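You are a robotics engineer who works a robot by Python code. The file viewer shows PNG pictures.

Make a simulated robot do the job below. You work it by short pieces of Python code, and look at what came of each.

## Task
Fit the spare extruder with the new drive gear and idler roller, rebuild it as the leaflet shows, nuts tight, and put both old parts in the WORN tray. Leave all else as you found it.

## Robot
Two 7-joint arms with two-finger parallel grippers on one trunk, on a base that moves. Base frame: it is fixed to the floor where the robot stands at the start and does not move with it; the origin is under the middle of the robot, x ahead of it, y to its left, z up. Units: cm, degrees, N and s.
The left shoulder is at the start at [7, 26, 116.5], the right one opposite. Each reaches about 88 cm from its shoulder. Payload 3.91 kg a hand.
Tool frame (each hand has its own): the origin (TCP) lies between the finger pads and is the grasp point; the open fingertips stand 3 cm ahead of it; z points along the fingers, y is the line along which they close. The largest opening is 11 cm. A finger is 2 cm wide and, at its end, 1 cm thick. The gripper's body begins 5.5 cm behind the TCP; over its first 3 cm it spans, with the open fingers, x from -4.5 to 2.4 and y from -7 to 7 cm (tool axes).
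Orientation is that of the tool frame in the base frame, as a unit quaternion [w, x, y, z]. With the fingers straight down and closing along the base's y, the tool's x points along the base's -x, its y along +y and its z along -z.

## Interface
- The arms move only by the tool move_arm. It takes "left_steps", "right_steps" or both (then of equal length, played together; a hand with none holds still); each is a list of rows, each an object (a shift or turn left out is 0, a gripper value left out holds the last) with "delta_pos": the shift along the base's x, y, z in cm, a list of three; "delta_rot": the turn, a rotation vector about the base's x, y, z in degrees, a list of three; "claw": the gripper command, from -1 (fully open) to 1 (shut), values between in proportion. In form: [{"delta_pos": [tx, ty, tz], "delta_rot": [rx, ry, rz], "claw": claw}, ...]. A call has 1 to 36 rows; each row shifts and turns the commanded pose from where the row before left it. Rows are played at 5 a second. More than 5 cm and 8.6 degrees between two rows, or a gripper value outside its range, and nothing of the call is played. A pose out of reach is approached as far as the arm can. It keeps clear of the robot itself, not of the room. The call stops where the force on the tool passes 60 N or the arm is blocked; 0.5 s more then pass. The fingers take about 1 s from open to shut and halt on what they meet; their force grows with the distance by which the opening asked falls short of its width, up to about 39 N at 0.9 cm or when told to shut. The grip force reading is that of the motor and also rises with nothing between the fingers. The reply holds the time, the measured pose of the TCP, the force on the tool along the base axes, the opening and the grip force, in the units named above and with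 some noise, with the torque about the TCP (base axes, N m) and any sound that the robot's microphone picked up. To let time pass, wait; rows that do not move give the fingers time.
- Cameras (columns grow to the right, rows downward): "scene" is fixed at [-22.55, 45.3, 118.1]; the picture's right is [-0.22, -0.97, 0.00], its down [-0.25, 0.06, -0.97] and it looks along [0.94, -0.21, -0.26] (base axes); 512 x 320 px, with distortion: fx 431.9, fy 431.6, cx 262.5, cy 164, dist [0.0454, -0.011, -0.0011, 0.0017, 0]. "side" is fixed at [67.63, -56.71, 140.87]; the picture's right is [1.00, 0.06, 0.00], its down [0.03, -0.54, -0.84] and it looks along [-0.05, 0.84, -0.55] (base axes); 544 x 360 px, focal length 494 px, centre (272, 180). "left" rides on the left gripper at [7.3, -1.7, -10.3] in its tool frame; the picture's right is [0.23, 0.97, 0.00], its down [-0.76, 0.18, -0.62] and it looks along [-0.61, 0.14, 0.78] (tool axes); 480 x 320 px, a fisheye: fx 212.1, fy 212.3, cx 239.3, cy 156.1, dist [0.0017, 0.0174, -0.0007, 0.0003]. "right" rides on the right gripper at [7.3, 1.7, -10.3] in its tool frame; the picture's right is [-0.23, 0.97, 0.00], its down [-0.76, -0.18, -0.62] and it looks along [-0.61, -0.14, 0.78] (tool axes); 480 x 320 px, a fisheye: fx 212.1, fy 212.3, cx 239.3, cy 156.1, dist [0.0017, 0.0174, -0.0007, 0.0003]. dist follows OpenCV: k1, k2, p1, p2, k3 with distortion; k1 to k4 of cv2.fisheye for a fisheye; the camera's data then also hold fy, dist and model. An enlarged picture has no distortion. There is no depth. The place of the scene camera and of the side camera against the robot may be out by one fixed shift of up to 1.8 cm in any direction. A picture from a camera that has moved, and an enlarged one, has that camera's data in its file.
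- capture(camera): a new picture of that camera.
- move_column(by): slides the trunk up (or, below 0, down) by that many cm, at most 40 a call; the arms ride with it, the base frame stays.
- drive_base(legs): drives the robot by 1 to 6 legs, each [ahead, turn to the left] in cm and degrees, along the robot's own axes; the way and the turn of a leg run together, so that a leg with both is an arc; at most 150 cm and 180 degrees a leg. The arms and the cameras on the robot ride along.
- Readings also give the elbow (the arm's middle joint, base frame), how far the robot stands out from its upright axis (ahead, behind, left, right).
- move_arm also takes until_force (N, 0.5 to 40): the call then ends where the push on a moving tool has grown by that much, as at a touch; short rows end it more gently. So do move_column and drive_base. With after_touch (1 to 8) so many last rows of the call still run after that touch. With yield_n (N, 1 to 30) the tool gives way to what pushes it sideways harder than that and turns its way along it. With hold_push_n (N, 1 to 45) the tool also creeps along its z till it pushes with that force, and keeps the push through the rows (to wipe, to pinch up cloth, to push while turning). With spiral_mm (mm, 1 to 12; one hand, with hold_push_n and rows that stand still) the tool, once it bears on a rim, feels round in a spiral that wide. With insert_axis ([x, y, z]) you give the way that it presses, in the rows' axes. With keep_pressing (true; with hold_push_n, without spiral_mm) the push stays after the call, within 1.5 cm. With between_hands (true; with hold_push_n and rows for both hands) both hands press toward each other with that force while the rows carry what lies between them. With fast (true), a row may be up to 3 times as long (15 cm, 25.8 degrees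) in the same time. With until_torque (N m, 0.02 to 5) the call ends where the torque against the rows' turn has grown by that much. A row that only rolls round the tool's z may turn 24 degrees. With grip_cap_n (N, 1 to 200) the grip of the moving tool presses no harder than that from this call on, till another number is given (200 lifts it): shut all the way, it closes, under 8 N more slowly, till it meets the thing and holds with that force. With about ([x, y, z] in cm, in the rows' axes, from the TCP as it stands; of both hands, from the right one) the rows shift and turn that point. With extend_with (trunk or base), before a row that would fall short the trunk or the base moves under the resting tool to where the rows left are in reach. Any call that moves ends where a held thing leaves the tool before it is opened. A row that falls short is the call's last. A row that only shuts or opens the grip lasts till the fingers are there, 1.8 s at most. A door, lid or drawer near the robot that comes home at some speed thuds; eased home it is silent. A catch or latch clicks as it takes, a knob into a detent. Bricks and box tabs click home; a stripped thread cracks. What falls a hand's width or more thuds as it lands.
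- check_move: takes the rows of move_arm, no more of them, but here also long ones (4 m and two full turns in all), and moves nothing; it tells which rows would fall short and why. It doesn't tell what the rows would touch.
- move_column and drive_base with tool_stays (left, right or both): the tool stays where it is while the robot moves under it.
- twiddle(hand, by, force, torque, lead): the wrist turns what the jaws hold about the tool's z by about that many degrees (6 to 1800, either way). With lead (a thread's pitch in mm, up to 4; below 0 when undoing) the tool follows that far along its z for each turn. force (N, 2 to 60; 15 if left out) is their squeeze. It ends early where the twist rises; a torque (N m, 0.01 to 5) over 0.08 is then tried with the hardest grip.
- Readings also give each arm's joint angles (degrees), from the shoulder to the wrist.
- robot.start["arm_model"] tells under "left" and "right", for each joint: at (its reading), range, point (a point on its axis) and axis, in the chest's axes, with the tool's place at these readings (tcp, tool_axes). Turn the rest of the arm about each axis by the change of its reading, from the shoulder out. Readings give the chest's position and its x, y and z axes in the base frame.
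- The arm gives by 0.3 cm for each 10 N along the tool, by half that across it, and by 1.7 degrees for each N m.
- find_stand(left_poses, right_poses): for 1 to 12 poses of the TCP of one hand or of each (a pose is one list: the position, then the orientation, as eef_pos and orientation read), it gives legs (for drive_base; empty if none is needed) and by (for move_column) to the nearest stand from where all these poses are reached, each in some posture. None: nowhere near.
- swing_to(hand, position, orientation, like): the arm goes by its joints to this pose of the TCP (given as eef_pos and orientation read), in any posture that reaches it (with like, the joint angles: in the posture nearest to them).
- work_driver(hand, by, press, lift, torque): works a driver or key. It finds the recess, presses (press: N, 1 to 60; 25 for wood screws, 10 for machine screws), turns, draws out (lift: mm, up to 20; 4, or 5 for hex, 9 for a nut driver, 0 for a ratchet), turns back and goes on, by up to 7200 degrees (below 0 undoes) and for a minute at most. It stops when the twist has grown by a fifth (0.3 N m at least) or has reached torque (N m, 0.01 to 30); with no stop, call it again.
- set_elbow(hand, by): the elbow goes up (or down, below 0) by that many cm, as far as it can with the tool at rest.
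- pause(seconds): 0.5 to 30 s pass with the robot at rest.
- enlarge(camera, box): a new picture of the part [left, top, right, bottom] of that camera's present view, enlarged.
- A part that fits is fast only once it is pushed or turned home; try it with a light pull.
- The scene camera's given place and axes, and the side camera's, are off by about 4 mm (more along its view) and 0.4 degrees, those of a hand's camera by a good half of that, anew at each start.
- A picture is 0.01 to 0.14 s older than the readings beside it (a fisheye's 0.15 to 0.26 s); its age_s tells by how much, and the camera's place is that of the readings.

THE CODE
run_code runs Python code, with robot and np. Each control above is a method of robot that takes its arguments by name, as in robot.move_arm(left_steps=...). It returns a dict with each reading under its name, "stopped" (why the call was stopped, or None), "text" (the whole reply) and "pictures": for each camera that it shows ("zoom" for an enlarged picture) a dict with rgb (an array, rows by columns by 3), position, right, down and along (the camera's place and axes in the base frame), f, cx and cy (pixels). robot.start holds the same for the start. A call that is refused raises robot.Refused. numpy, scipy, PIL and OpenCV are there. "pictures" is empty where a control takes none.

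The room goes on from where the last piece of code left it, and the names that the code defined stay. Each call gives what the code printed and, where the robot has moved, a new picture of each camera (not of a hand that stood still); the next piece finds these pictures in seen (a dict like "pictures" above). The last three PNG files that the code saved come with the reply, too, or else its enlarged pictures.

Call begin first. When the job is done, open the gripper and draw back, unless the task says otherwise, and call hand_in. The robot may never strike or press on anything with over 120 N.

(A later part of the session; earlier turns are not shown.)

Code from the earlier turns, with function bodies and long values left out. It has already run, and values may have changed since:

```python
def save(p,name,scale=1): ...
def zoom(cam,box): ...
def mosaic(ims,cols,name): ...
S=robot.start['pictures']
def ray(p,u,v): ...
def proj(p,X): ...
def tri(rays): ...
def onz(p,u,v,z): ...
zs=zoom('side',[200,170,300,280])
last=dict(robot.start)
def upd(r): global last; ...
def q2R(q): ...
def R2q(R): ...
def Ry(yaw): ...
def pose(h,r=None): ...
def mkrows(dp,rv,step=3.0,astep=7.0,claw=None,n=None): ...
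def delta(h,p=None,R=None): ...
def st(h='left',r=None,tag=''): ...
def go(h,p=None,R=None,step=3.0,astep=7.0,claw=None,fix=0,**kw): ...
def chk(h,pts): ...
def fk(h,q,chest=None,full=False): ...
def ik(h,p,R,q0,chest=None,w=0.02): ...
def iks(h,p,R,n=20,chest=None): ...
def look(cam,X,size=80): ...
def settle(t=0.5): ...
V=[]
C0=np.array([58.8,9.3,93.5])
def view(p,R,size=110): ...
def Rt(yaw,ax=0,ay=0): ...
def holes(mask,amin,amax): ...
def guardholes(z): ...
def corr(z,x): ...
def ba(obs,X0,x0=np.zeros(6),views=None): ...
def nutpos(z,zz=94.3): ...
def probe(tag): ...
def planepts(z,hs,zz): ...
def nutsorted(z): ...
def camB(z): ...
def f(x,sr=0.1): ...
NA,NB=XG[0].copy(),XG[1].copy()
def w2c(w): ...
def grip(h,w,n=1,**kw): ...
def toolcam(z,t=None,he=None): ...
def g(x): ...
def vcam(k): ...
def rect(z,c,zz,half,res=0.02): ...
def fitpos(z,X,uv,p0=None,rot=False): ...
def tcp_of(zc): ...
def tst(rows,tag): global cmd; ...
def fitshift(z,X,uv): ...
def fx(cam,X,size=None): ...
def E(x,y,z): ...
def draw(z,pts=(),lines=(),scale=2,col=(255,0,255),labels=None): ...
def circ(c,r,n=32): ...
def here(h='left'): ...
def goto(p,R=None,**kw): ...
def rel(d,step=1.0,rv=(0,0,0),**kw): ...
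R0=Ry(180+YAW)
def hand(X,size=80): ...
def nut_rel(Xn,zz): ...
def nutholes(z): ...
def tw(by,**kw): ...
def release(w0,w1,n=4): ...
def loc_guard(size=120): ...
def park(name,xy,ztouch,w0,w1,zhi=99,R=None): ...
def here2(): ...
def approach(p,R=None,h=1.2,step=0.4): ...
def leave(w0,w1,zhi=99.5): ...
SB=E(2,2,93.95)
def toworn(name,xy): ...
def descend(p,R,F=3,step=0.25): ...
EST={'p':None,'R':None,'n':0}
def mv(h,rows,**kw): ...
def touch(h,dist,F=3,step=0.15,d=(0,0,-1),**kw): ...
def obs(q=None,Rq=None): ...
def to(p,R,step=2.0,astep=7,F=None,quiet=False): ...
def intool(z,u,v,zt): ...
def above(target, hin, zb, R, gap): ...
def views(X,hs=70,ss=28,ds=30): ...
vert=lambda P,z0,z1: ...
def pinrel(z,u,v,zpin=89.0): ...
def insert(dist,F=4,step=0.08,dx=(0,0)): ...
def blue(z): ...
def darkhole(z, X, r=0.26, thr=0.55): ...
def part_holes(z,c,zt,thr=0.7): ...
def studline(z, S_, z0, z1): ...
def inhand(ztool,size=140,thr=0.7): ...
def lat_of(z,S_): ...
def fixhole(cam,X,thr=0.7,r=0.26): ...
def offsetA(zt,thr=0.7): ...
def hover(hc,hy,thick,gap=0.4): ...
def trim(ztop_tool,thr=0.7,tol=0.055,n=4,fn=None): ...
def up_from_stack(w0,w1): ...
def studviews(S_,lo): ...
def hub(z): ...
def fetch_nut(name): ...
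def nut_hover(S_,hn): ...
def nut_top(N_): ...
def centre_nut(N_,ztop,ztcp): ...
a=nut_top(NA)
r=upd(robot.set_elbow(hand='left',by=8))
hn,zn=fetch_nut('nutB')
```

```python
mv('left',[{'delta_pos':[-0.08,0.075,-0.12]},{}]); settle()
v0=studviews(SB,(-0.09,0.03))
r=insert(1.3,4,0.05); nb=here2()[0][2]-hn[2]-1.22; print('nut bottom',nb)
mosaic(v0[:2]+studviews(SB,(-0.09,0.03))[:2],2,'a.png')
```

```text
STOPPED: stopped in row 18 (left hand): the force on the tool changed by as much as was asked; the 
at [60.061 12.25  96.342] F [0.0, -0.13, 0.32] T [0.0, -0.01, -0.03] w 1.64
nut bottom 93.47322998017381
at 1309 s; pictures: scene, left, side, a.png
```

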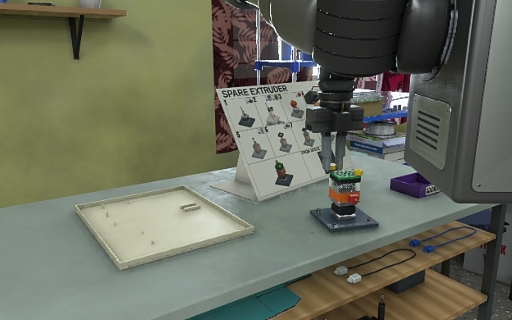

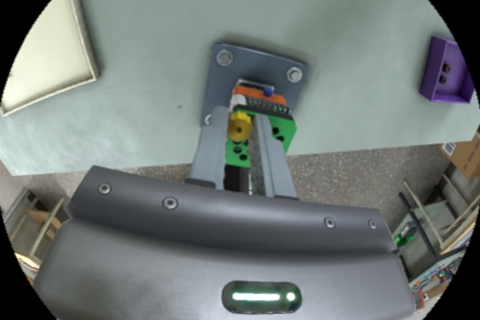

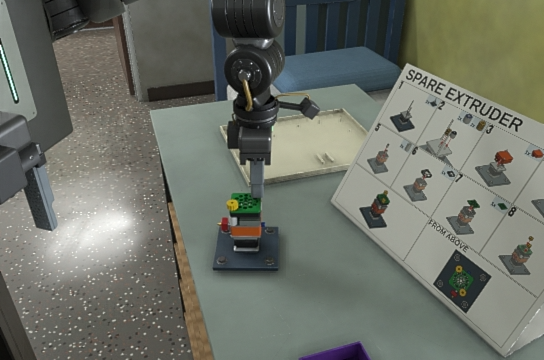

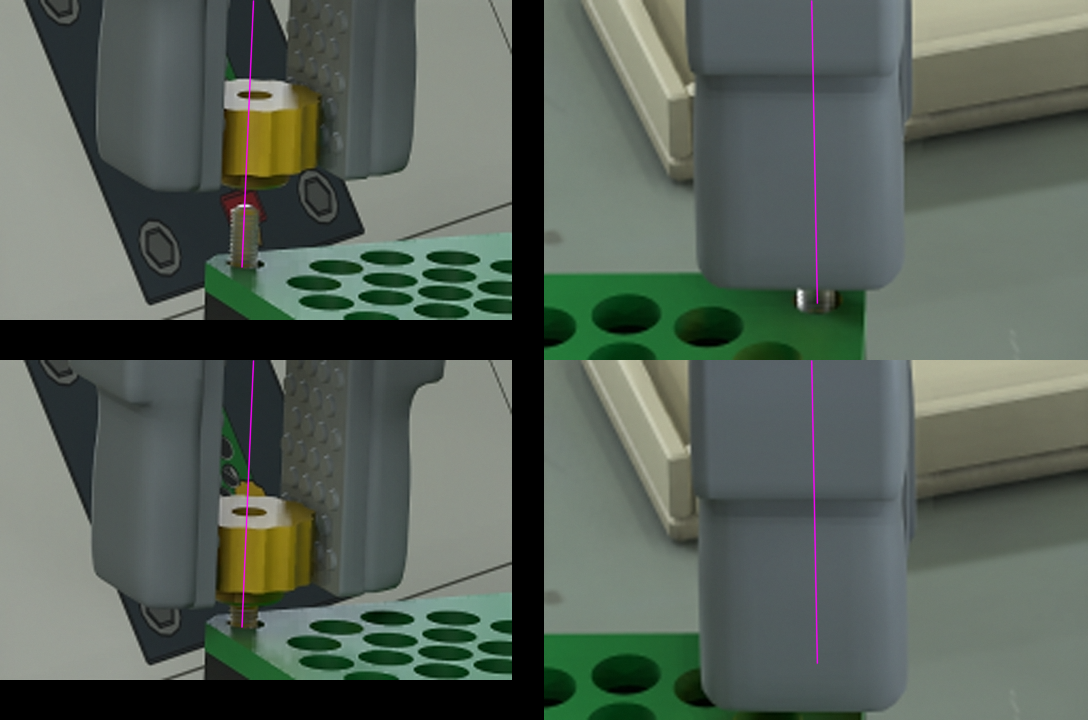

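```python
ab=R0.apply([hn[0]*0.8,hn[1],0]).tolist()
r=mv('left',[{'delta_rot':[0,0,-7]}]*14,hold_push_n=3,about=ab); st(); EST['p']=None
release(1.7,2.8); settle(); st()
to([NB[0],NB[1],96.35],R0,astep=8)
a=nut_top(NB); d,z=nut_rel(NB,94.5); print(d)
mosaic([draw(a,[NB+[0,0,.1*i] for i in range(5)],scale=1),z['rgb']],2,'a.png')
```

```text
left p [60.04 12.12 96.17] rpy [-0.408  0.062 84.57 ] F [3.0, -0.2, 1.9] T [0.01, -0.04, 0.0] w 1.64 g 18.0 J [110.2, 33.7, -115.6, 127.3, -68.9, 4.6, -80.9]
 left p [59.96 12.14 96.01] rpy [ 0.     0.    84.486] F [-0.7, 0.5, -0.8] T [-0.01, 0.0, 0.0] w 2.76 g 0.0 J [109.9, 33.6, -115.7, 127.1, -68.8, 4.7, -81.1]
to [60.138 12.213 96.35 ] err [0.079 0.166 0.076] [-0.2  -0.04  0.35] F [-0.03, 0.34, 0.04]
[ 0.039 -0.111 -1.872]
at 1318 s; pictures: scene, left, side, a.png
```

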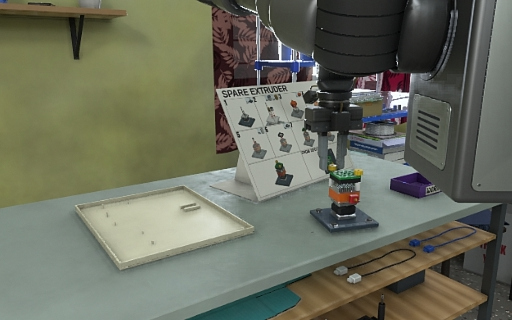

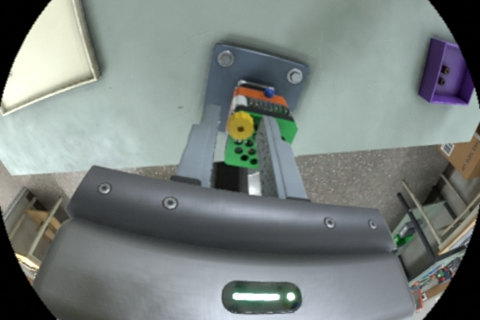

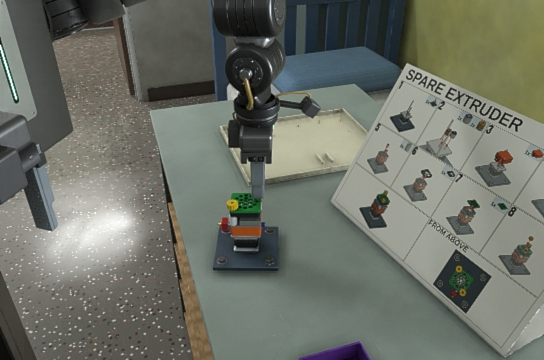

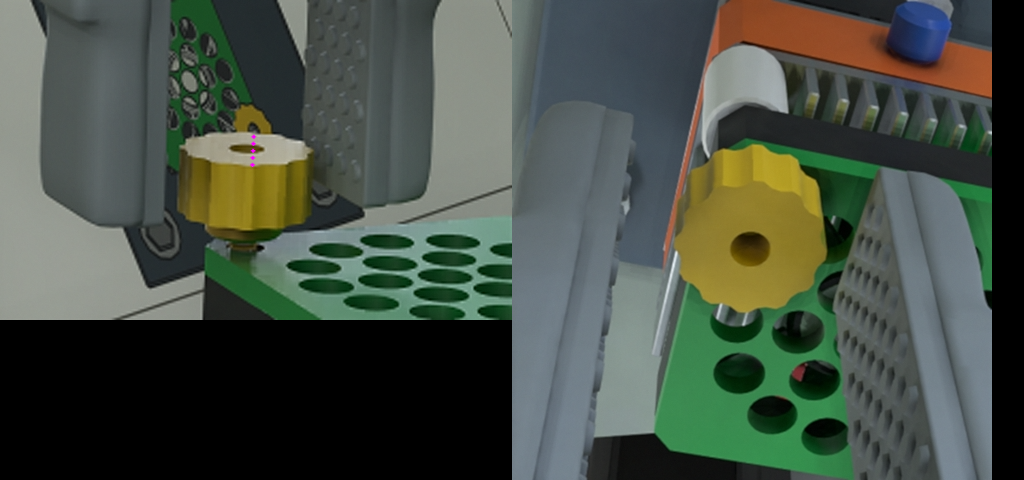

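```python
centre_nut(NB,94.48,96.42)
r=tw(900,force=15,lead=0.7); EST['p']=None
a=nut_top(NB)
if not r['stopped']:
    r=upd(robot.set_elbow(hand='left',by=8)); EST['p']=None
    to([NB[0],NB[1],96.25],R0,astep=8); centre_nut(NB,94.31,96.25)
    r=tw(720,force=15,lead=0.7); EST['p']=None
print([k for k in r if 'sound' in k.lower()])
b=nut_top(NB); mosaic([draw(i,[NB+[0,0,.1*k] for k in range(5)],scale=1) for i in(a,b)]+[hand(NB,80)['rgb']],2,'a.png')
```

```text
rel [ 0.027 -0.114 -1.892]
rel [-0.048 -0.042 -2.01 ]
rel [-0.047 -0.04  -2.01 ]
rel [ 0.159  0.061 -1.833]
rolled 900.0 strokes 7 stopped None | fingers rolled: 900.0 / strokes: 7
 left p [60.13 12.16 96.33] rpy [   0.101   -0.69  -177.709] F [-0.2, -0.3, -0.2] T [0.02, 0.0, 0.0] w 2.82 g 0.0 J [98.2, 36.6, -97.5, 126.1, -83.8, 4.3, 15.3]
to [60.138 12.213 96.25 ] err [ 0.164  0.016 -0.045] [-0.2   0.1  -0.04] F [-0.13, 0.22, 0.14]
rel [-0.023  0.074 -1.9  ]
rel [-0.027  0.07  -1.899]
rel [-0.043 -0.074 -2.112]
rel [ 0.073  0.012 -1.993]
rolled 587.0 strokes 9 stopped it turns too hard, or the strokes slip, at about 0.38 N m | fingers rolled: 587.0 / strokes: 9 / stopped: it turns too hard, or the strokes slip, at about 0.38 N m
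 left p [60.03 12.27 95.9 ] rpy [  0.088   0.404 137.185] F [-0.1, 0.0, -0.4] T [0.0, 0.0, 0.03] w 2.72 g 0.1 J [97.0, 36.8, -96.2, 126.7, -84.8, 3.0, -29.5]
[]
at 1440 s; pictures: scene, left, side, a.png
```

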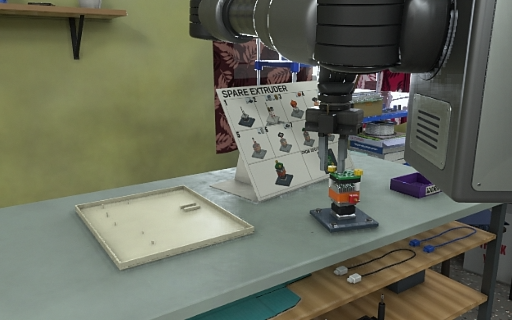

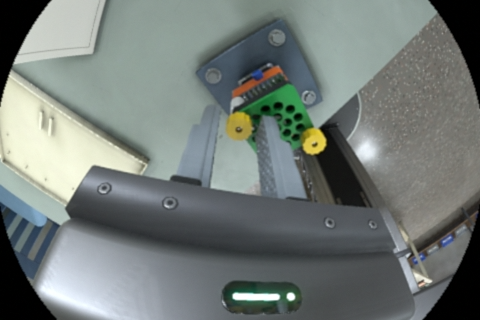

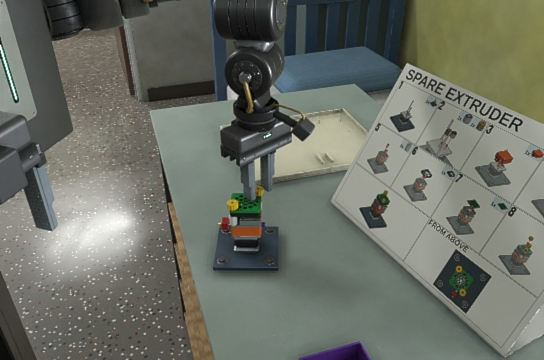

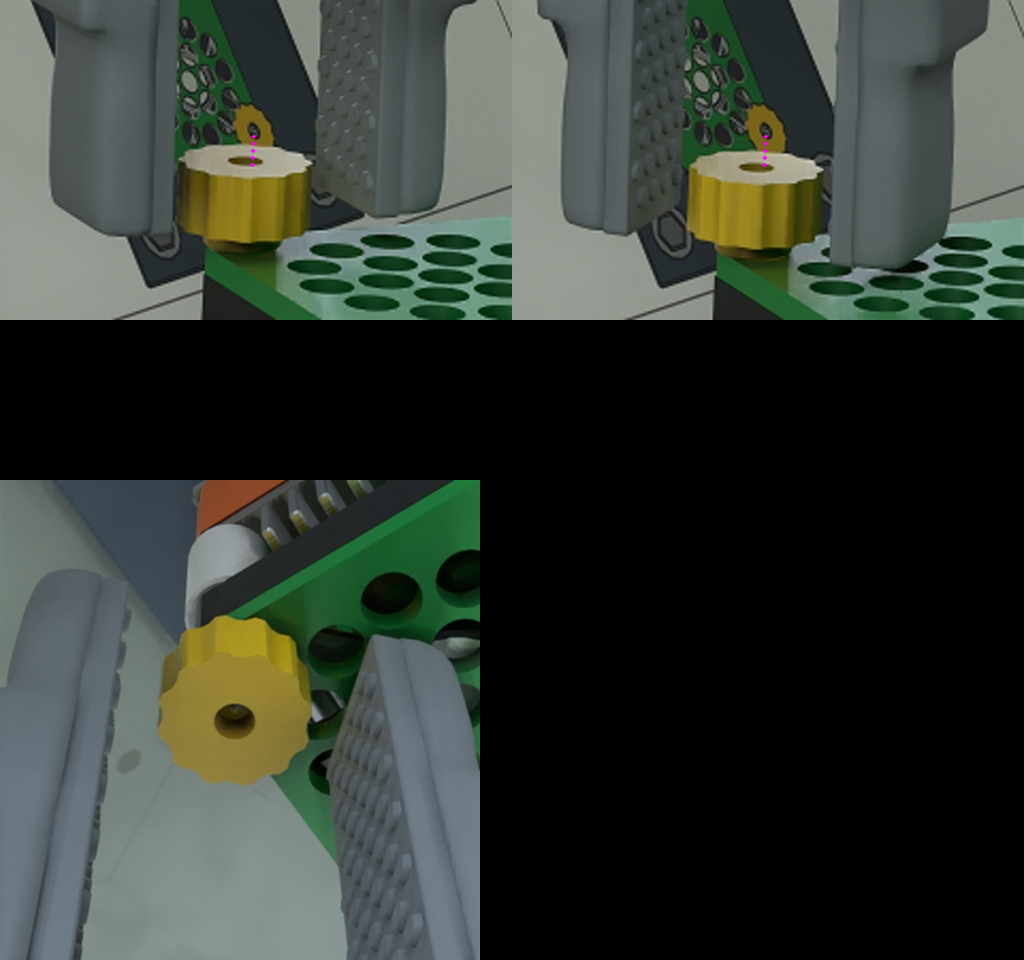

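```python
def test_nut(N_):
    to([N_[0],N_[1],98.5],R0,quiet=True); grip('left',3.0); to([N_[0],N_[1],97.3],R0,step=.6,quiet=True); to([N_[0],N_[1],96.15],R0,step=.3,F=3,quiet=True); centre_nut(N_,94.23,96.12)
    mv('left',[{'claw':1},{},{},{}],grip_cap_n=200); st()
    for i in range(8):
        r=mv('left',[{'delta_rot':[0,0,-1]},{}]); T=last['left_wrist_torque'][2]; print(i+1,'deg Tz',T,'F',last['left_ft_force'],[ (k,r[k]) for k in r if 'sound' in k.lower()])
        if T>0.14: break
    release(1.7,3.0); rel([0,0,2.5],.6); EST['p']=None
rel([0,0,2.6],.6); r=upd(robot.set_elbow(hand='left',by=8)); EST['p']=None
test_nut(NB); test_nut(NA)
```

```text
rel [-0.02   0.038 -1.926]
rel [-0.027  0.035 -1.936]
rel [ 0.098  0.023 -1.958]
 left p [60.11 12.05 96.15] rpy [  -0.115    0.003 -177.136] F [-0.9, -0.5, 0.2] T [0.08, -0.01, 0.04] w 1.68 g 38.9 J [115.6, 30.8, -124.9, 127.1, -60.5, 5.4, 17.7]
1 deg Tz 0.09 F [-0.5, 0.3, -0.1] []
2 deg Tz 0.16 F [-0.4, 0.6, 1.2] []
rel [ 0.097  0.063 -2.005]
rel [ 0.096 -0.016 -1.926]
 left p [56.22  7.99 96.11] rpy [  -0.003   -0.115 -177.136] F [-1.5, -2.5, 1.2] T [-0.01, -0.07, -0.01] w 1.59 g 38.9 J [114.4, 23.4, -121.0, 131.3, -60.1, 3.9, 29.2]
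1 deg Tz 0.11 F [-1.1, -2.4, -0.8] []
2 deg Tz 0.12 F [-2.0, -3.7, 0.3] []
3 deg Tz 0.11 F [-1.9, -2.8, 0.4] []
4 deg Tz 0.13 F [0.0, -3.3, 0.5] []
5 deg Tz 0.13 F [-1.4, -2.7, 0.6] []
6 deg Tz 0.22 F [-1.1, -3.7, 1.0] []
at 1471 s; pictures: scene, left, side, 1745_zoom.png, 1764_zoom.png, 1769_zoom.png
```

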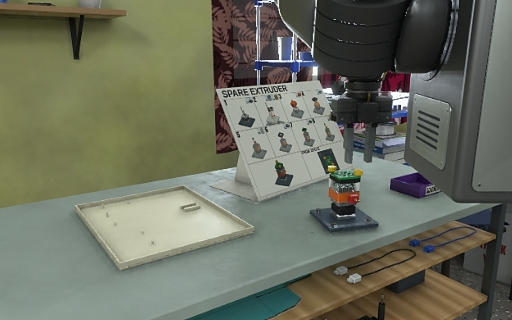

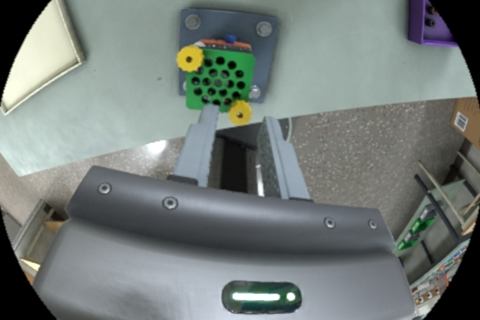

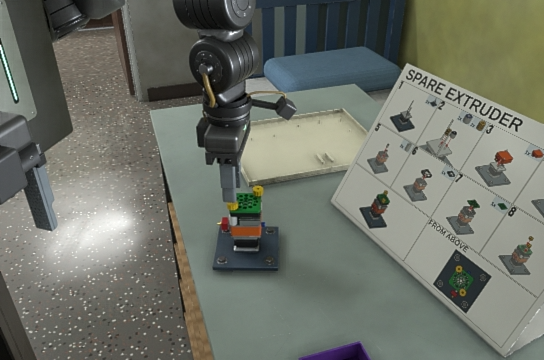

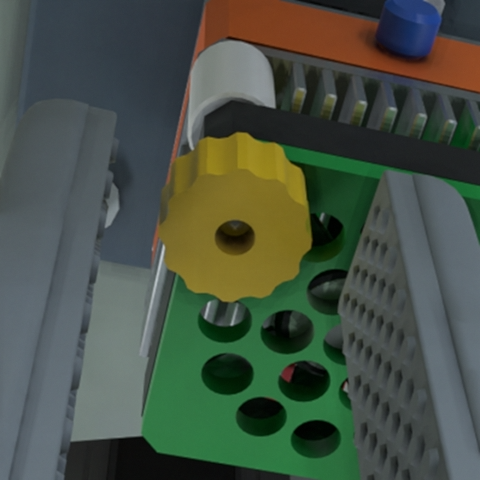

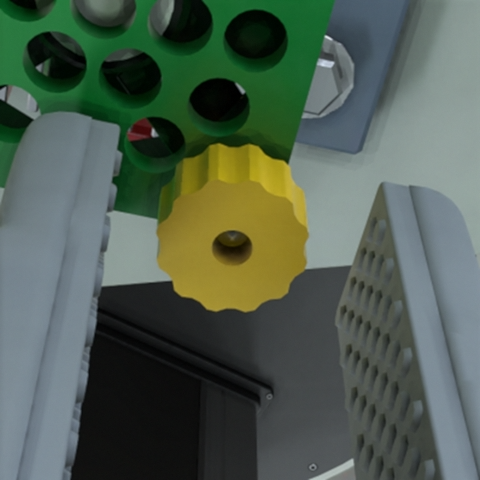

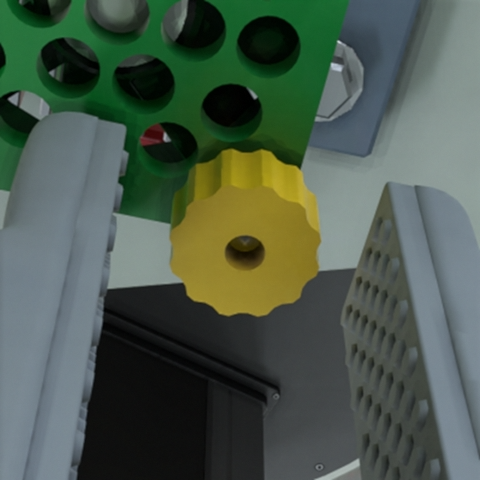

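```python
rel([0,0,3]); mv('left',[{'claw':-1},{}]); to([58.8,9.3,103],Ry(180),quiet=True)
top=hand(C0,110); worn=hand([73.5,-17,83.5],70)
to([58,20,108],Ry(180),step=3,quiet=True); st(); st('right')
e1=zoom('scene',[305,160,385,235]); e2=zoom('side',[200,170,300,280])
mosaic([zoom('scene',[305,160,385,235])['rgb'],e2['rgb'],V[13]['rgb'],top['rgb']],2,'a.png')
now={c:robot.capture(camera=c)['pictures'][c]['rgb'] for c in('scene','side')}
mosaic([S['scene']['rgb'],now['scene'],S['side']['rgb'],now['side']],2,'b.png')
mosaic([worn['rgb'],zs['rgb']],2,'c.png')
```

```text
left p [ 58.07  20.   107.71] rpy [   0.229    0.229 -179.885] F [-0.1, 0.2, -0.4] T [0.01, 0.03, 0.0] w 11.0 g 0.0 J [135.6, 45.5, -122.1, 135.4, -69.8, 23.0, 9.1]
 right p [ 39.95 -23.99 111.92] rpy [  0.      0.    -14.136] F [0.5, 0.1, -0.1] T [0.0, 0.01, 0.01] w 10.98 g 0.1 J [150.7, 21.3, -123.4, 143.7, -41.5, 28.6, -151.6]
at 1477 s; pictures: scene, left, side, a.png, b.png, c.png
```

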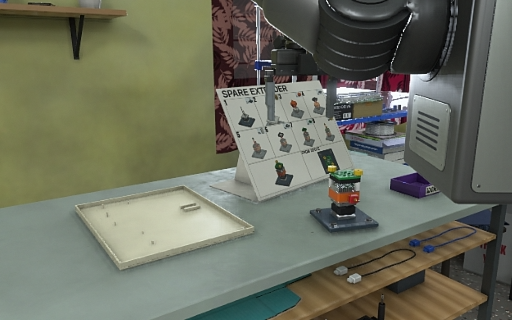

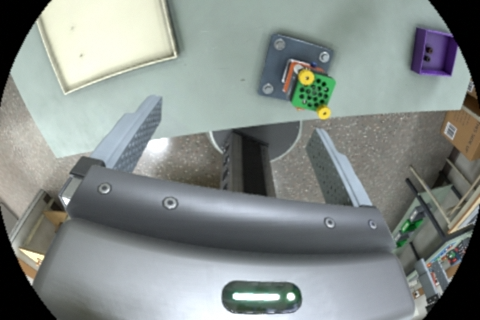

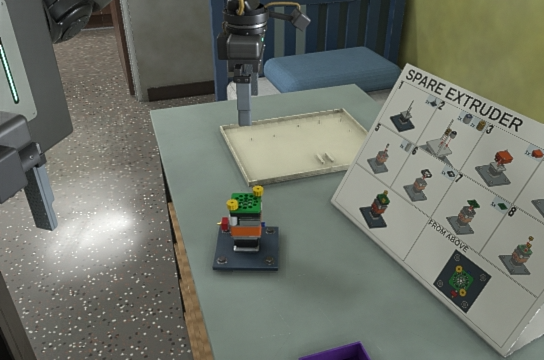

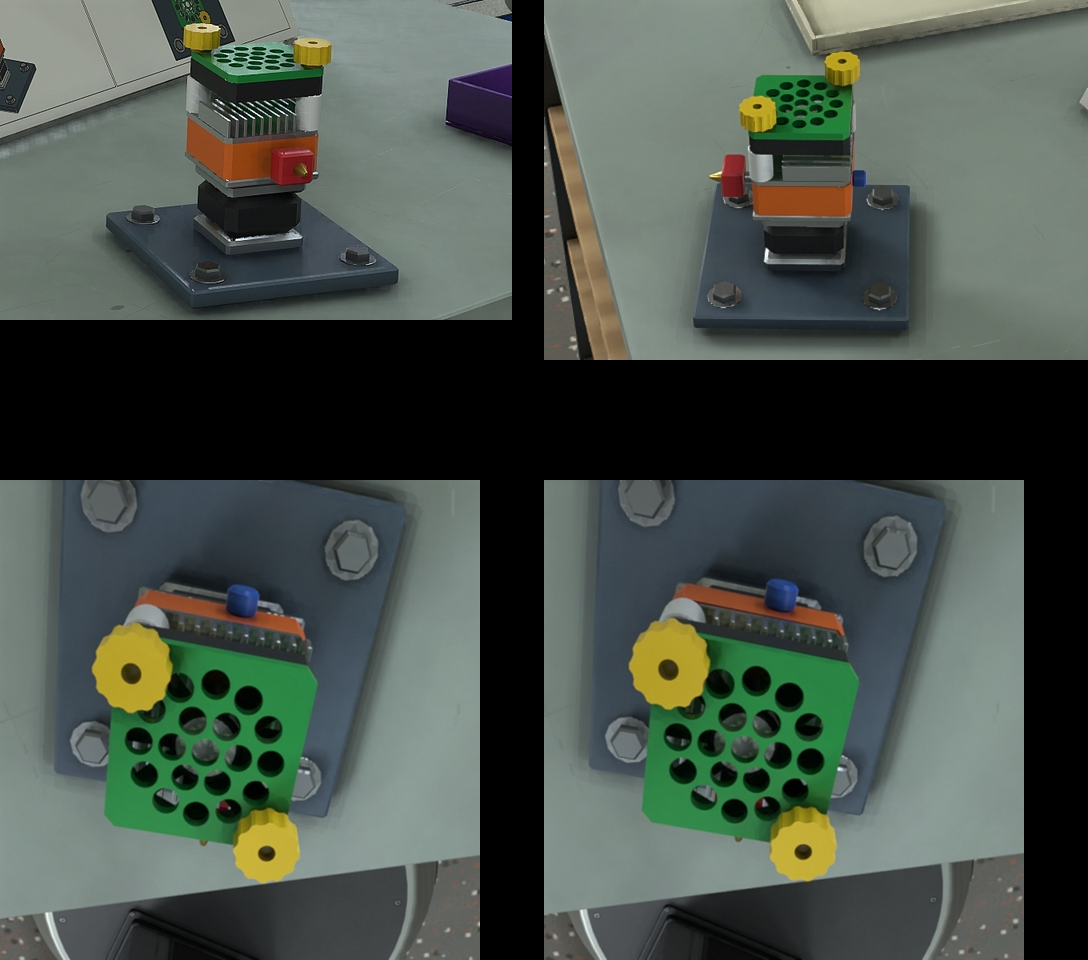

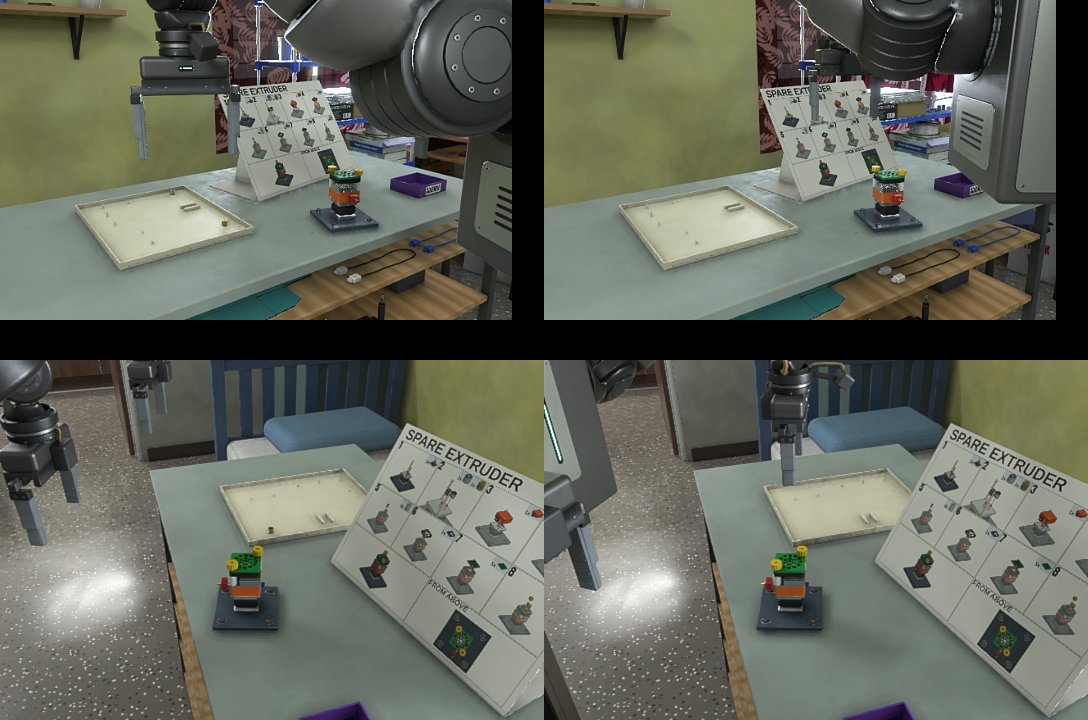

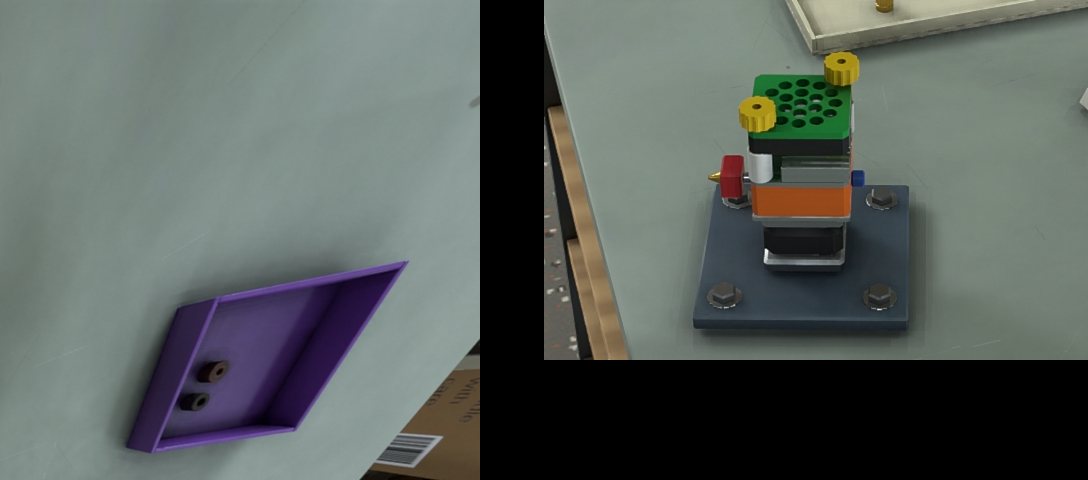

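Request:
hand_in()

```text
Handed in.
```

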